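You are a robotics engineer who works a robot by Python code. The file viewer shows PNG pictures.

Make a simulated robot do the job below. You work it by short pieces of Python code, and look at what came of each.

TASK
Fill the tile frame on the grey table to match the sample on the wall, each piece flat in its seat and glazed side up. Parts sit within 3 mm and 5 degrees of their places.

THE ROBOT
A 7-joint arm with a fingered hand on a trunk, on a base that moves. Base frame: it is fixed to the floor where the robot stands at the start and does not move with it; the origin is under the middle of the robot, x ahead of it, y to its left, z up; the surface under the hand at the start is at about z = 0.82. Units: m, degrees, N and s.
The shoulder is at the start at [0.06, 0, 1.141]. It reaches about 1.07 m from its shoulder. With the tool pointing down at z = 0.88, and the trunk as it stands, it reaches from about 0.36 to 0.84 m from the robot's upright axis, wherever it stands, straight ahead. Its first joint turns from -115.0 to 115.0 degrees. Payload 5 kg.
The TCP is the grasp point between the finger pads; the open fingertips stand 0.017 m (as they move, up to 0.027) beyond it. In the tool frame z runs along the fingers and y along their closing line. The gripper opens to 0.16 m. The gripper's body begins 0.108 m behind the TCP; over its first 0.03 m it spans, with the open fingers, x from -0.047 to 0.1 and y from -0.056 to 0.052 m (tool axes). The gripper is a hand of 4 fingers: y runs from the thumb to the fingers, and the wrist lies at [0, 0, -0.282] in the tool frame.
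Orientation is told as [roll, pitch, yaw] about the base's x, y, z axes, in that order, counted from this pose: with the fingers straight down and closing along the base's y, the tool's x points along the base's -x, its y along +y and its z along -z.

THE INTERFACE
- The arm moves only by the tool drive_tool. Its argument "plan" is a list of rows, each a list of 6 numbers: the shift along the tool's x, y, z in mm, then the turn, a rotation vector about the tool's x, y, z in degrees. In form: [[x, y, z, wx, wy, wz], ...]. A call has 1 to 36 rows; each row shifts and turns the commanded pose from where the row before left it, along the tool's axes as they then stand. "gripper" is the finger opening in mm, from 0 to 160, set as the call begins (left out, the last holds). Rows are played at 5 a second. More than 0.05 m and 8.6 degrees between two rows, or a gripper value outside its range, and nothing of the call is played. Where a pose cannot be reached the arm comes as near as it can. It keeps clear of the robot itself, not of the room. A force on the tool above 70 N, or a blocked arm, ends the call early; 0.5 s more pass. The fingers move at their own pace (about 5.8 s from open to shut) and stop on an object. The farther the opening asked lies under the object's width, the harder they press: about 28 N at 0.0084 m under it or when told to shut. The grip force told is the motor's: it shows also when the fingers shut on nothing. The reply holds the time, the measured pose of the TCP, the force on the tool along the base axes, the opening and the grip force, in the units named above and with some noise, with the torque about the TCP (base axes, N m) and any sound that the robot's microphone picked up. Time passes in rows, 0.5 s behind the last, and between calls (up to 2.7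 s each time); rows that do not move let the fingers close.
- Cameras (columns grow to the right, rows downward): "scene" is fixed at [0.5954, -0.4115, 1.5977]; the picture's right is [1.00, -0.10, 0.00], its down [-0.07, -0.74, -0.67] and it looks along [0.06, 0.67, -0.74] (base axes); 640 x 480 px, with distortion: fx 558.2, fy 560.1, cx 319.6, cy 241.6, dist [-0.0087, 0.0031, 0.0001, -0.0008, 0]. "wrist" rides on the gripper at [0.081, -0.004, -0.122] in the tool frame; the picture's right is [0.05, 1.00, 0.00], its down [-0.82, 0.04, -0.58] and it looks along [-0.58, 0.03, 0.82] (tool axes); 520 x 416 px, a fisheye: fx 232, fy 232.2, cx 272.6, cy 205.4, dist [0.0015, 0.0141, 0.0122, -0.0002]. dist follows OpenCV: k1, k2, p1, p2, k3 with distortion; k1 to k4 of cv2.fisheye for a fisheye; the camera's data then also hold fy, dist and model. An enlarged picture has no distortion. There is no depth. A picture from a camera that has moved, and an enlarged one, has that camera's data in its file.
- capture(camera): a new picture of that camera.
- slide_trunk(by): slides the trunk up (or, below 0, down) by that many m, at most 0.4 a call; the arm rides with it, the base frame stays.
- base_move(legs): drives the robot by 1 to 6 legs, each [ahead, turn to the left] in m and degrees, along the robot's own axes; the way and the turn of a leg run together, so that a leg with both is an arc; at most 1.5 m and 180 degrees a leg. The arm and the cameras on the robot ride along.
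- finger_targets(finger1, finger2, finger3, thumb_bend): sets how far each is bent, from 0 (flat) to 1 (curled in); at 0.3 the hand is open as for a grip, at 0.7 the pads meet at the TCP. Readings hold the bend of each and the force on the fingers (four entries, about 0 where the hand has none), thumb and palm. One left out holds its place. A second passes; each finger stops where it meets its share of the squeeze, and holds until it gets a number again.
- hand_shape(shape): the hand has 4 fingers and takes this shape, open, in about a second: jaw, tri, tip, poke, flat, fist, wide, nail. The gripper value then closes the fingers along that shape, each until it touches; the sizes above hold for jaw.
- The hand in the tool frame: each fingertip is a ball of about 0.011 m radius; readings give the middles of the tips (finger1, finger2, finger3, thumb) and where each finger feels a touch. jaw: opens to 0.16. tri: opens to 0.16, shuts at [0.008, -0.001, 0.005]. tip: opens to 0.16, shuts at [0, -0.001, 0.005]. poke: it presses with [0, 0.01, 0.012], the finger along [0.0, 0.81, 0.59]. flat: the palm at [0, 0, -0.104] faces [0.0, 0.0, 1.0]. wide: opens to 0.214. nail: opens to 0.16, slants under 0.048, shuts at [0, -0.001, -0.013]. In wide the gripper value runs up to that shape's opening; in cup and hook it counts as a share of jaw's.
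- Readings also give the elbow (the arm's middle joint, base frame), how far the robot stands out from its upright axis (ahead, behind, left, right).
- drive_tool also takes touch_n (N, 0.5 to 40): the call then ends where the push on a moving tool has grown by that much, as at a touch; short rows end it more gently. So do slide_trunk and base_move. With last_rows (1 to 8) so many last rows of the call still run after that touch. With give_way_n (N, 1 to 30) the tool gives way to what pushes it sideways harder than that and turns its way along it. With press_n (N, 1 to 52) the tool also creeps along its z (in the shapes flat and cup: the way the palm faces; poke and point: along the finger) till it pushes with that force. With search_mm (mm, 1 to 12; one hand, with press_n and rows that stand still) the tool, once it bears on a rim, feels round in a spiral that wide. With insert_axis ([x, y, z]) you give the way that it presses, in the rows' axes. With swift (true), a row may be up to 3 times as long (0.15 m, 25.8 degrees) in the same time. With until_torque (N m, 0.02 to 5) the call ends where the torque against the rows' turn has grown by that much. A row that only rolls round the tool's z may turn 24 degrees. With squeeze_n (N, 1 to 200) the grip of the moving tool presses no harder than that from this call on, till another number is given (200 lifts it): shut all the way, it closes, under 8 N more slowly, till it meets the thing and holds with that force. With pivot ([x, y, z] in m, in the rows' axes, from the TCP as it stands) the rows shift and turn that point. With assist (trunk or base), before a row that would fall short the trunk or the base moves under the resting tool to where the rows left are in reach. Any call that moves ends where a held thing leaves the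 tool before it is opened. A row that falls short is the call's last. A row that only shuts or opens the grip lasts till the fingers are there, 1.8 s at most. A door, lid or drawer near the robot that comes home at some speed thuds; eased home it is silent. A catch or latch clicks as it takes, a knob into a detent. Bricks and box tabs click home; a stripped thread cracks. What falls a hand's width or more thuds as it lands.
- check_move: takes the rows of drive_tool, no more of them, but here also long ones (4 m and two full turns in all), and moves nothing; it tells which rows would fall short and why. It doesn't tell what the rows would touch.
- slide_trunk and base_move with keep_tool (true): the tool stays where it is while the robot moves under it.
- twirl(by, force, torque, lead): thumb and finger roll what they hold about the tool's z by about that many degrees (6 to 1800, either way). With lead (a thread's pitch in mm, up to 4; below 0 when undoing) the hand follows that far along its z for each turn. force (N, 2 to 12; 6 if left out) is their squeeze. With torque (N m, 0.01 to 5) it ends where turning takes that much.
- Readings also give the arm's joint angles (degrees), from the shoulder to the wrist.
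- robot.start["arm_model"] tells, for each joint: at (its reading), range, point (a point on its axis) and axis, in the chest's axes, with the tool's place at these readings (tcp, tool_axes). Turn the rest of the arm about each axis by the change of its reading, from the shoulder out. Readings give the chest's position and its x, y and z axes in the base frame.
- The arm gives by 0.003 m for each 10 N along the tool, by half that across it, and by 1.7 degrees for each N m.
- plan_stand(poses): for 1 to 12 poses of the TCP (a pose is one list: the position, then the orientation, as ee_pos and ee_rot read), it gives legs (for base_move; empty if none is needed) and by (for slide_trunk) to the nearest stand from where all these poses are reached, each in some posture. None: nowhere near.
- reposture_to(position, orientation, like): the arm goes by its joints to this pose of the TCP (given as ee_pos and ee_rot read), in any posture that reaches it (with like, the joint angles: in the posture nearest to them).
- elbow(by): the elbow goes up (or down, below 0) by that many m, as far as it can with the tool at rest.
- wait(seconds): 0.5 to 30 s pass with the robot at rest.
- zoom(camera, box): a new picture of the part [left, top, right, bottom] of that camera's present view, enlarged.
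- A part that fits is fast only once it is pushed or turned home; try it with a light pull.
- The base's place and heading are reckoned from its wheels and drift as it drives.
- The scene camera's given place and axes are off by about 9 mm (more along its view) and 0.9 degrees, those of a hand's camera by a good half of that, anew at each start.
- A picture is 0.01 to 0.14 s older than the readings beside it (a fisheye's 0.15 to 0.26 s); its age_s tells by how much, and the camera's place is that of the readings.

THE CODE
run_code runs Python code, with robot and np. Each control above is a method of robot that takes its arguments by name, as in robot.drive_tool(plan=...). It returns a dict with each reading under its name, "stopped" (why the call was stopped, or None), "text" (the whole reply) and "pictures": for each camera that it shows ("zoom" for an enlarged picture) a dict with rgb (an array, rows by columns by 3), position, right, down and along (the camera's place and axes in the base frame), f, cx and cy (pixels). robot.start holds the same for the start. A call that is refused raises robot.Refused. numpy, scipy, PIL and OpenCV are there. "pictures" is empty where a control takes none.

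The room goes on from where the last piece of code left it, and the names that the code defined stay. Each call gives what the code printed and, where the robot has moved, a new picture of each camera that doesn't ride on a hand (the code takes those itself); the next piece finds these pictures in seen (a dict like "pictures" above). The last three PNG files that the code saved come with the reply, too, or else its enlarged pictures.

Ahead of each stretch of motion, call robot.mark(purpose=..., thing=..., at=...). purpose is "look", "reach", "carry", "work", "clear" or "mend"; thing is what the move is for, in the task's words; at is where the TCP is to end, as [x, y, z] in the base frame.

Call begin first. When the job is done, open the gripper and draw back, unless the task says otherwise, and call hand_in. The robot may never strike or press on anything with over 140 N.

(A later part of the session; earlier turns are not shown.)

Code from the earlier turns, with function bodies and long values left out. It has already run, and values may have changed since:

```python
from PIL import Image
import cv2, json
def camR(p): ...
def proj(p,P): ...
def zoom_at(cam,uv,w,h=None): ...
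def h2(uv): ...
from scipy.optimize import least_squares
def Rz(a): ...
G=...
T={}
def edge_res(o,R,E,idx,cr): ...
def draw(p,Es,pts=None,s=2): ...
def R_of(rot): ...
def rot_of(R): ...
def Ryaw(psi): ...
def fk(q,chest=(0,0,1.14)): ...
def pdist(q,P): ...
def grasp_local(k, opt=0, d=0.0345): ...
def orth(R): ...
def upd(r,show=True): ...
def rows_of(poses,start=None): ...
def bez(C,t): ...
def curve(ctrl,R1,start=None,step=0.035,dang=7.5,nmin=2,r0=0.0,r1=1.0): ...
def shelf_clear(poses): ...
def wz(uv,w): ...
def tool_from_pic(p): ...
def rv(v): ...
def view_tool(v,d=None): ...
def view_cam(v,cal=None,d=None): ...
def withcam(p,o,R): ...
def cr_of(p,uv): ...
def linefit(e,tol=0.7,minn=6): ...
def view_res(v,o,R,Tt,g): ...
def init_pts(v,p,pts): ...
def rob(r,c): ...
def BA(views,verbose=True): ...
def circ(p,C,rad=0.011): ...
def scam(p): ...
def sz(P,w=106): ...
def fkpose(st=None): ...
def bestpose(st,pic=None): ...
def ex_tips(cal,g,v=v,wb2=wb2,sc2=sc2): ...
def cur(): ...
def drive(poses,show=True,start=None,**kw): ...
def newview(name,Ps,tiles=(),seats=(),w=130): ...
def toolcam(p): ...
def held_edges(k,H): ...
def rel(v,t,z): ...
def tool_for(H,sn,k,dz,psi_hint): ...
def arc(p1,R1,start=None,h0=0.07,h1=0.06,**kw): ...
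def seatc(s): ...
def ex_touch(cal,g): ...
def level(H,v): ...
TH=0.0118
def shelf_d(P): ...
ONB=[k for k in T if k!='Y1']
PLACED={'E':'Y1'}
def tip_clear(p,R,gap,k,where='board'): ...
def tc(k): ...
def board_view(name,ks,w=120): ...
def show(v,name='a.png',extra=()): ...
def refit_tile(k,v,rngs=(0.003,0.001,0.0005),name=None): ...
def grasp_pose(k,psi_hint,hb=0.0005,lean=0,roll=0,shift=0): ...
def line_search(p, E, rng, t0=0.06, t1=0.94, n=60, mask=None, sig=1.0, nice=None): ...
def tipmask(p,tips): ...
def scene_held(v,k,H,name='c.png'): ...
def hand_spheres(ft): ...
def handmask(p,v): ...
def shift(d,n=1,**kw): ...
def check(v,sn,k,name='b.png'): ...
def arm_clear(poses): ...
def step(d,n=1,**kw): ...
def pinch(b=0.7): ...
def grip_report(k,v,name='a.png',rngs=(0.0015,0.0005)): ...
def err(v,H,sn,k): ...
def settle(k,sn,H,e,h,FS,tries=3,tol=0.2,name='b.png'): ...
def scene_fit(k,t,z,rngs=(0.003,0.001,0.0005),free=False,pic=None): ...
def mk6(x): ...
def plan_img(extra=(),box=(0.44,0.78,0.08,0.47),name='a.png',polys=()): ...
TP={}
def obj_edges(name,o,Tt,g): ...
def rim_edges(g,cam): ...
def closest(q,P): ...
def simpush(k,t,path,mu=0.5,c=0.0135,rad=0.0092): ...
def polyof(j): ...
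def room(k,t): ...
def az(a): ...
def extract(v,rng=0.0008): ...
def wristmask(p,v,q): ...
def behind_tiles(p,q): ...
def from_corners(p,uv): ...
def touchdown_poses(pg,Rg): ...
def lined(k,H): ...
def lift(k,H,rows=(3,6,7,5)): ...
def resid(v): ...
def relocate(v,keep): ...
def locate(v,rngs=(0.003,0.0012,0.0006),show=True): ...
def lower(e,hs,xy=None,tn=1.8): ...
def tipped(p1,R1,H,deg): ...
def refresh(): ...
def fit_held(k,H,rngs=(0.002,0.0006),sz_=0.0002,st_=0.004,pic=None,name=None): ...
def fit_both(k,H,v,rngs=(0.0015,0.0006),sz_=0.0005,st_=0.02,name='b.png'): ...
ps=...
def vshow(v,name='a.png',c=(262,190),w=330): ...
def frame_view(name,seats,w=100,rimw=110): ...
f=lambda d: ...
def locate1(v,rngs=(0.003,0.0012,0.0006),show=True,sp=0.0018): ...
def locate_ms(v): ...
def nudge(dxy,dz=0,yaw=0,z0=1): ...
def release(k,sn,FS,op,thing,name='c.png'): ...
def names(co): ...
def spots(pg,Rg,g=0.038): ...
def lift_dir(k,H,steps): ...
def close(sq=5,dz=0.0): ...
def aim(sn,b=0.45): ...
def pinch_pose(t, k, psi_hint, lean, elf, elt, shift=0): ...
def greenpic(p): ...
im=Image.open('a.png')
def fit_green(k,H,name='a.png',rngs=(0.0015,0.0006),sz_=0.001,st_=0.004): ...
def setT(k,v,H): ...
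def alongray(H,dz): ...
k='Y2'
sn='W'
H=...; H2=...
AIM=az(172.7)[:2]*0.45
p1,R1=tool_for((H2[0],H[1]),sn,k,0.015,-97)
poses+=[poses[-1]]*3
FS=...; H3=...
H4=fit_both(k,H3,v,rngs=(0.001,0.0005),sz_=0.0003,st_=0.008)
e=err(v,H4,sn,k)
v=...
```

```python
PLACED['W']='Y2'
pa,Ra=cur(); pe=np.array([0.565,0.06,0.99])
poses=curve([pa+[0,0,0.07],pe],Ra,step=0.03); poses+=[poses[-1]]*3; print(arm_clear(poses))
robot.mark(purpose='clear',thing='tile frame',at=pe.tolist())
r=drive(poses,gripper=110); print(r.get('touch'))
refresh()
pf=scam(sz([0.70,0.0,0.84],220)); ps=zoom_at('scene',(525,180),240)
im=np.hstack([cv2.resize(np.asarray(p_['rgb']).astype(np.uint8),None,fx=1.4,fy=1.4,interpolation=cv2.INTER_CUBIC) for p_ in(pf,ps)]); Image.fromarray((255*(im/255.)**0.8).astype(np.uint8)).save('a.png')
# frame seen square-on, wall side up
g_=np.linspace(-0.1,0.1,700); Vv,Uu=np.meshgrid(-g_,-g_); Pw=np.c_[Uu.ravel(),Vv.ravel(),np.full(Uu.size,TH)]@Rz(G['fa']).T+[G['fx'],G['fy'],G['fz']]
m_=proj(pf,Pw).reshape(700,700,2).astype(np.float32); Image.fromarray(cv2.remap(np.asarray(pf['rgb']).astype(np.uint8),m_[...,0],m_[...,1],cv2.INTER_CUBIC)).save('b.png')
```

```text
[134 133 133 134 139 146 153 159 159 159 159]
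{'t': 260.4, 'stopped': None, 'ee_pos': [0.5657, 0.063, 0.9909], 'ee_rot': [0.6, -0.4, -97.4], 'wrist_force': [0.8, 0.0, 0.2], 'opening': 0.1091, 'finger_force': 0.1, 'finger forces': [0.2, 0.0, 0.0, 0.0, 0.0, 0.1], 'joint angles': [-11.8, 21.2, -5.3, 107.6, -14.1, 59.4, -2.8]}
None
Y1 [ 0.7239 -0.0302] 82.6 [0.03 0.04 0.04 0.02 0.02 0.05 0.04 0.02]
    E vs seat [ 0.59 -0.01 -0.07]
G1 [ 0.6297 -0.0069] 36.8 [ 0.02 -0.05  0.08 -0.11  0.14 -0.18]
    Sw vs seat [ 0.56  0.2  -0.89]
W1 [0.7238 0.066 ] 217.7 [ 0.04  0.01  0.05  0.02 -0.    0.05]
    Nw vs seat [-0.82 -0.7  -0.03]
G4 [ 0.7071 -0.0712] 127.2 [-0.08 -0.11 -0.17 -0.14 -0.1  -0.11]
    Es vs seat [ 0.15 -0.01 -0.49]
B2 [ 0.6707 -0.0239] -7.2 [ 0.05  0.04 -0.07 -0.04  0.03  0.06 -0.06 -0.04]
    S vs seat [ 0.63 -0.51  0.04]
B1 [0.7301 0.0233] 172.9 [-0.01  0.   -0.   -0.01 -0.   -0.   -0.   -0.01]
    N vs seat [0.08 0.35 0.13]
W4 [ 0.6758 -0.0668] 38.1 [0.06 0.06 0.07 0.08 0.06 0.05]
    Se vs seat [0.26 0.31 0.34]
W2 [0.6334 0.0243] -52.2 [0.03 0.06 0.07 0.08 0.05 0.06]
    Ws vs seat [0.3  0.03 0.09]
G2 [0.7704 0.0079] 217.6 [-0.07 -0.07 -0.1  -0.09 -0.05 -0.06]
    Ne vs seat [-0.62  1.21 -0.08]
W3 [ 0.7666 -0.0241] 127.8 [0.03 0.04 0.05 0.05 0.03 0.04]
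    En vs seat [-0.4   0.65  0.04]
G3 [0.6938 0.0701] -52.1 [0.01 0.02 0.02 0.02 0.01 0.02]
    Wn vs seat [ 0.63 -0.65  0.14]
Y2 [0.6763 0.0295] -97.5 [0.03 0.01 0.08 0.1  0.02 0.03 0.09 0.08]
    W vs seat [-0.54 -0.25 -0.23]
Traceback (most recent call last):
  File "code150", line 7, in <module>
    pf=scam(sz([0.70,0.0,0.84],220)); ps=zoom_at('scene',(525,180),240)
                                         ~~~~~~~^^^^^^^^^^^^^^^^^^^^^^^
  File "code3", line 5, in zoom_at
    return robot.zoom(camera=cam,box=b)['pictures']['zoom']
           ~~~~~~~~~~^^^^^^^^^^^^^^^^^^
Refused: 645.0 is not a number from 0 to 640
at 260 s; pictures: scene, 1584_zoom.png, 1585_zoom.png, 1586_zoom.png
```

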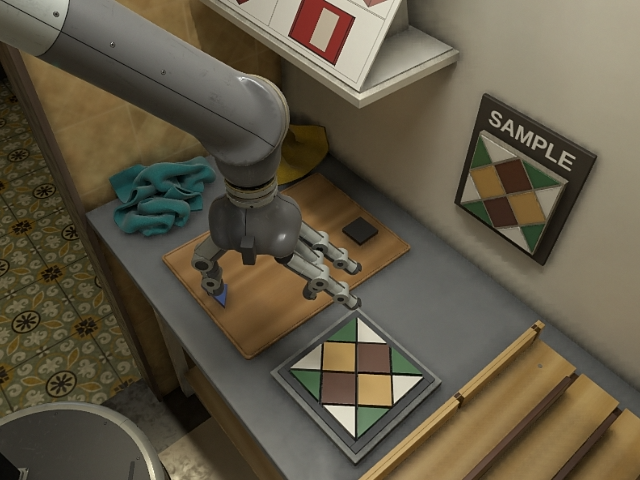

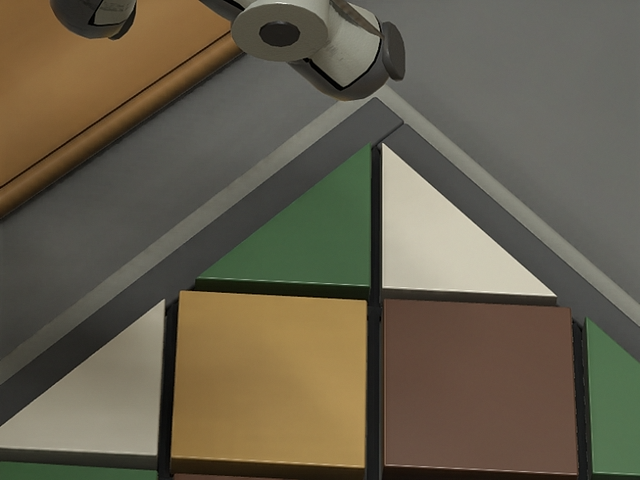

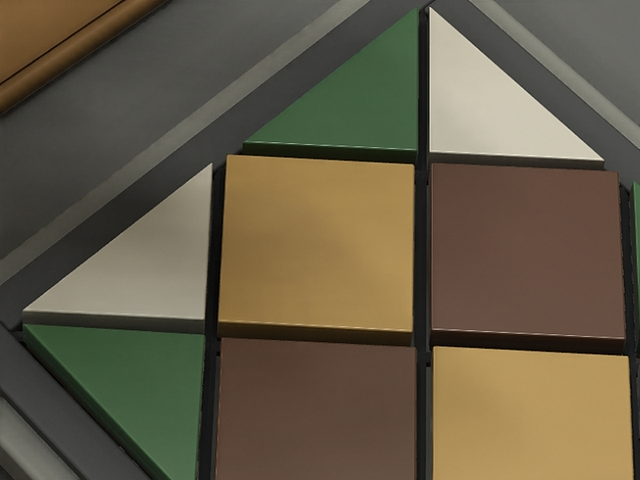

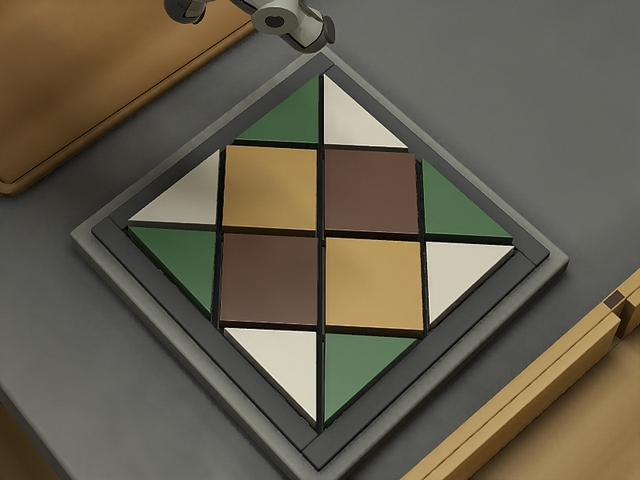

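```python
ps=zoom_at('scene',(515,190),200)
g_=np.linspace(-0.09,0.09,600); Vv,Uu=np.meshgrid(-g_,-g_); Pw=np.c_[Uu.ravel(),Vv.ravel(),np.full(Uu.size,TH)]@Rz(G['fa']).T+[G['fx'],G['fy'],G['fz']]
m_=proj(pf,Pw).reshape(600,600,2).astype(np.float32); A_=cv2.remap(np.asarray(pf['rgb']).astype(np.uint8),m_[...,0],m_[...,1],cv2.INTER_CUBIC)
src=(np.array([[481,134],[563,183],[531,251],[463,203]])-[415,115])*3.2
M_=cv2.getPerspectiveTransform(src.astype(np.float32),np.float32([[50,50],[550,50],[550,550],[50,550]])); B_=cv2.warpPerspective(np.asarray(ps['rgb']).astype(np.uint8),M_,(600,600),flags=cv2.INTER_CUBIC)
Image.fromarray(np.hstack([A_,B_])).save('a.png')
v=frame_view('f',[]); o,Rc=view_cam(v); fc=withcam(v['full'],o,Rc)
for s_,j in PLACED.items():
    t=TP[s_]; c=np.array([t[0],t[1],G['fz']+TH]); pcs=[scam(sz(c)),withcam(wz(proj(fc,c)[0],90),o,Rc)]
    mk=lambda x:(c+x[:3],rv([x[3],x[4],0])@Rz(t[2]+x[5])); x=np.zeros(6)
    for rng in(0.0012,0.0006):
        es=[line_search(p_,held_edges(j,mk(x)),rng)[0] for p_ in pcs]
        fx=lambda x:np.r_[rob(np.concatenate([edge_res(p_['position'],camR(p_),held_edges(j,mk(x)),e_[:,0].astype(int),cr_of(p_,e_[:,1:]))-0.1 for p_,e_ in zip(pcs,es)])/0.15,2),x/[.003,.003,.003,.05,.05,.1]]
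        x=least_squares(fx,x,x_scale=1e-3).x
    print(s_,j,'height mm',round(x[2]*1000,2),'tilt deg',np.round(np.degrees(x[3:5]),1))
pz=withcam(wz(proj(fc,[0.70,0.0,0.845])[0],210),o,Rc); Image.fromarray((255*(draw(pz,[obj_edges('p:'+s_,o,T,G) for s_ in TP])/255.)**0.8).astype(np.uint8)).save('b.png')
```

```text
locate f 156 med 0.069 out 0 [ 0.86  0.79 -0.59 -0.77 -0.82 -0.47]
E Y1 height mm 0.12 tilt deg [-0.6  0.4]
Sw G1 height mm -0.11 tilt deg [0.1 0.3]
Nw W1 height mm -0.05 tilt deg [-0.1  0. ]
Es G4 height mm -0.54 tilt deg [-0.3  1.6]
S B2 height mm -0.1 tilt deg [-0.2 -0. ]
N B1 height mm -0.12 tilt deg [-0.  0.]
Se W4 height mm -0.08 tilt deg [-0.3 -0.2]
Ws W2 height mm 0.12 tilt deg [-0.2 -0.2]
Ne G2 height mm -0.15 tilt deg [-0.8  0.2]
En W3 height mm -0.08 tilt deg [-0.3 -0.2]
Wn G3 height mm 0.12 tilt deg [-0.   0.2]
W Y2 height mm 0.03 tilt deg [-0.2 -0. ]
at 260 s; pictures: a.png, b.png
```

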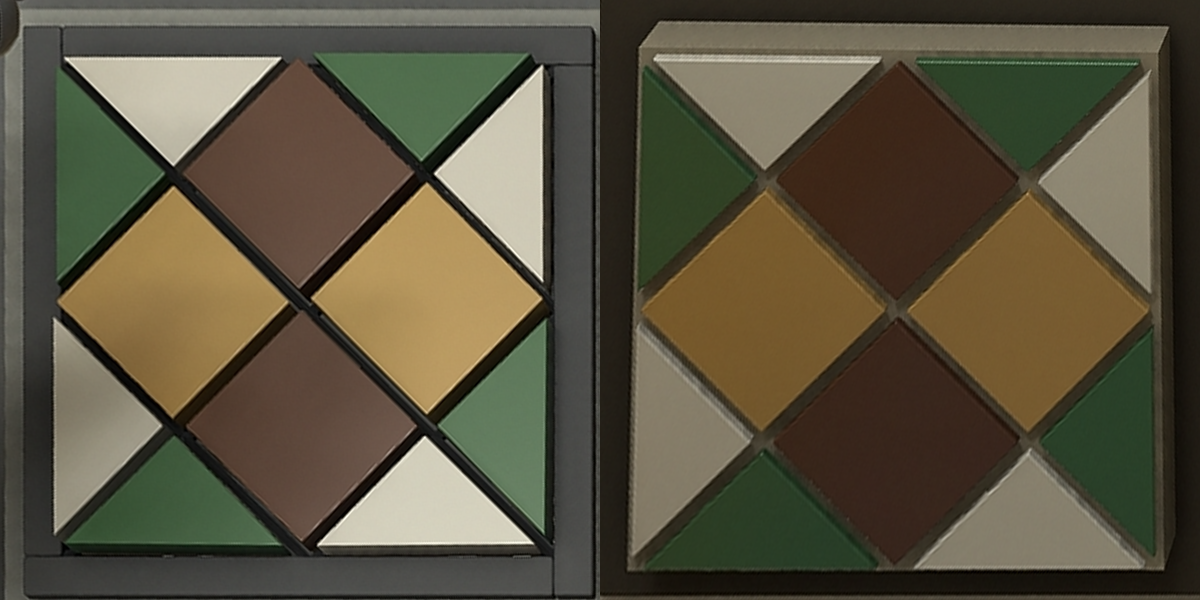

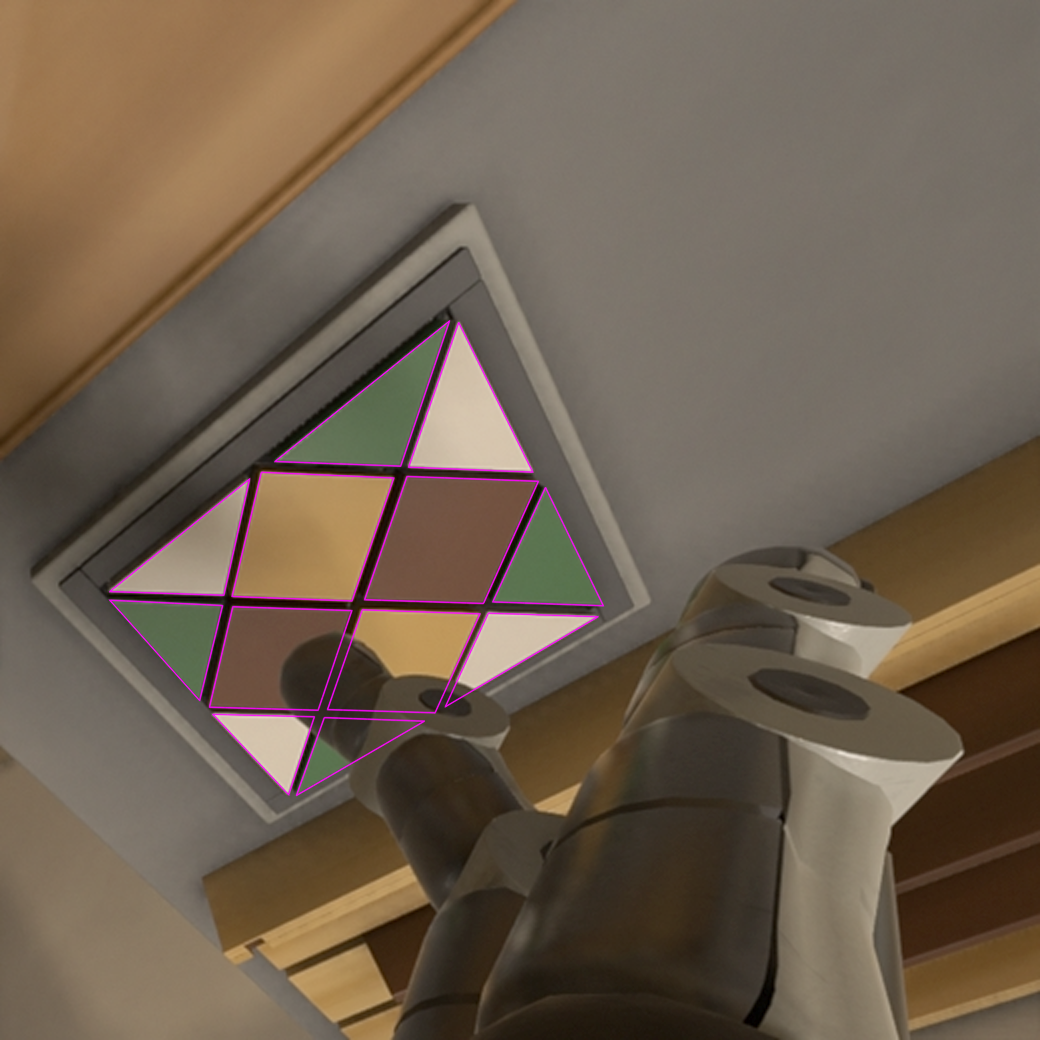

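Request:
hand_in()

```text
Handed in.
```

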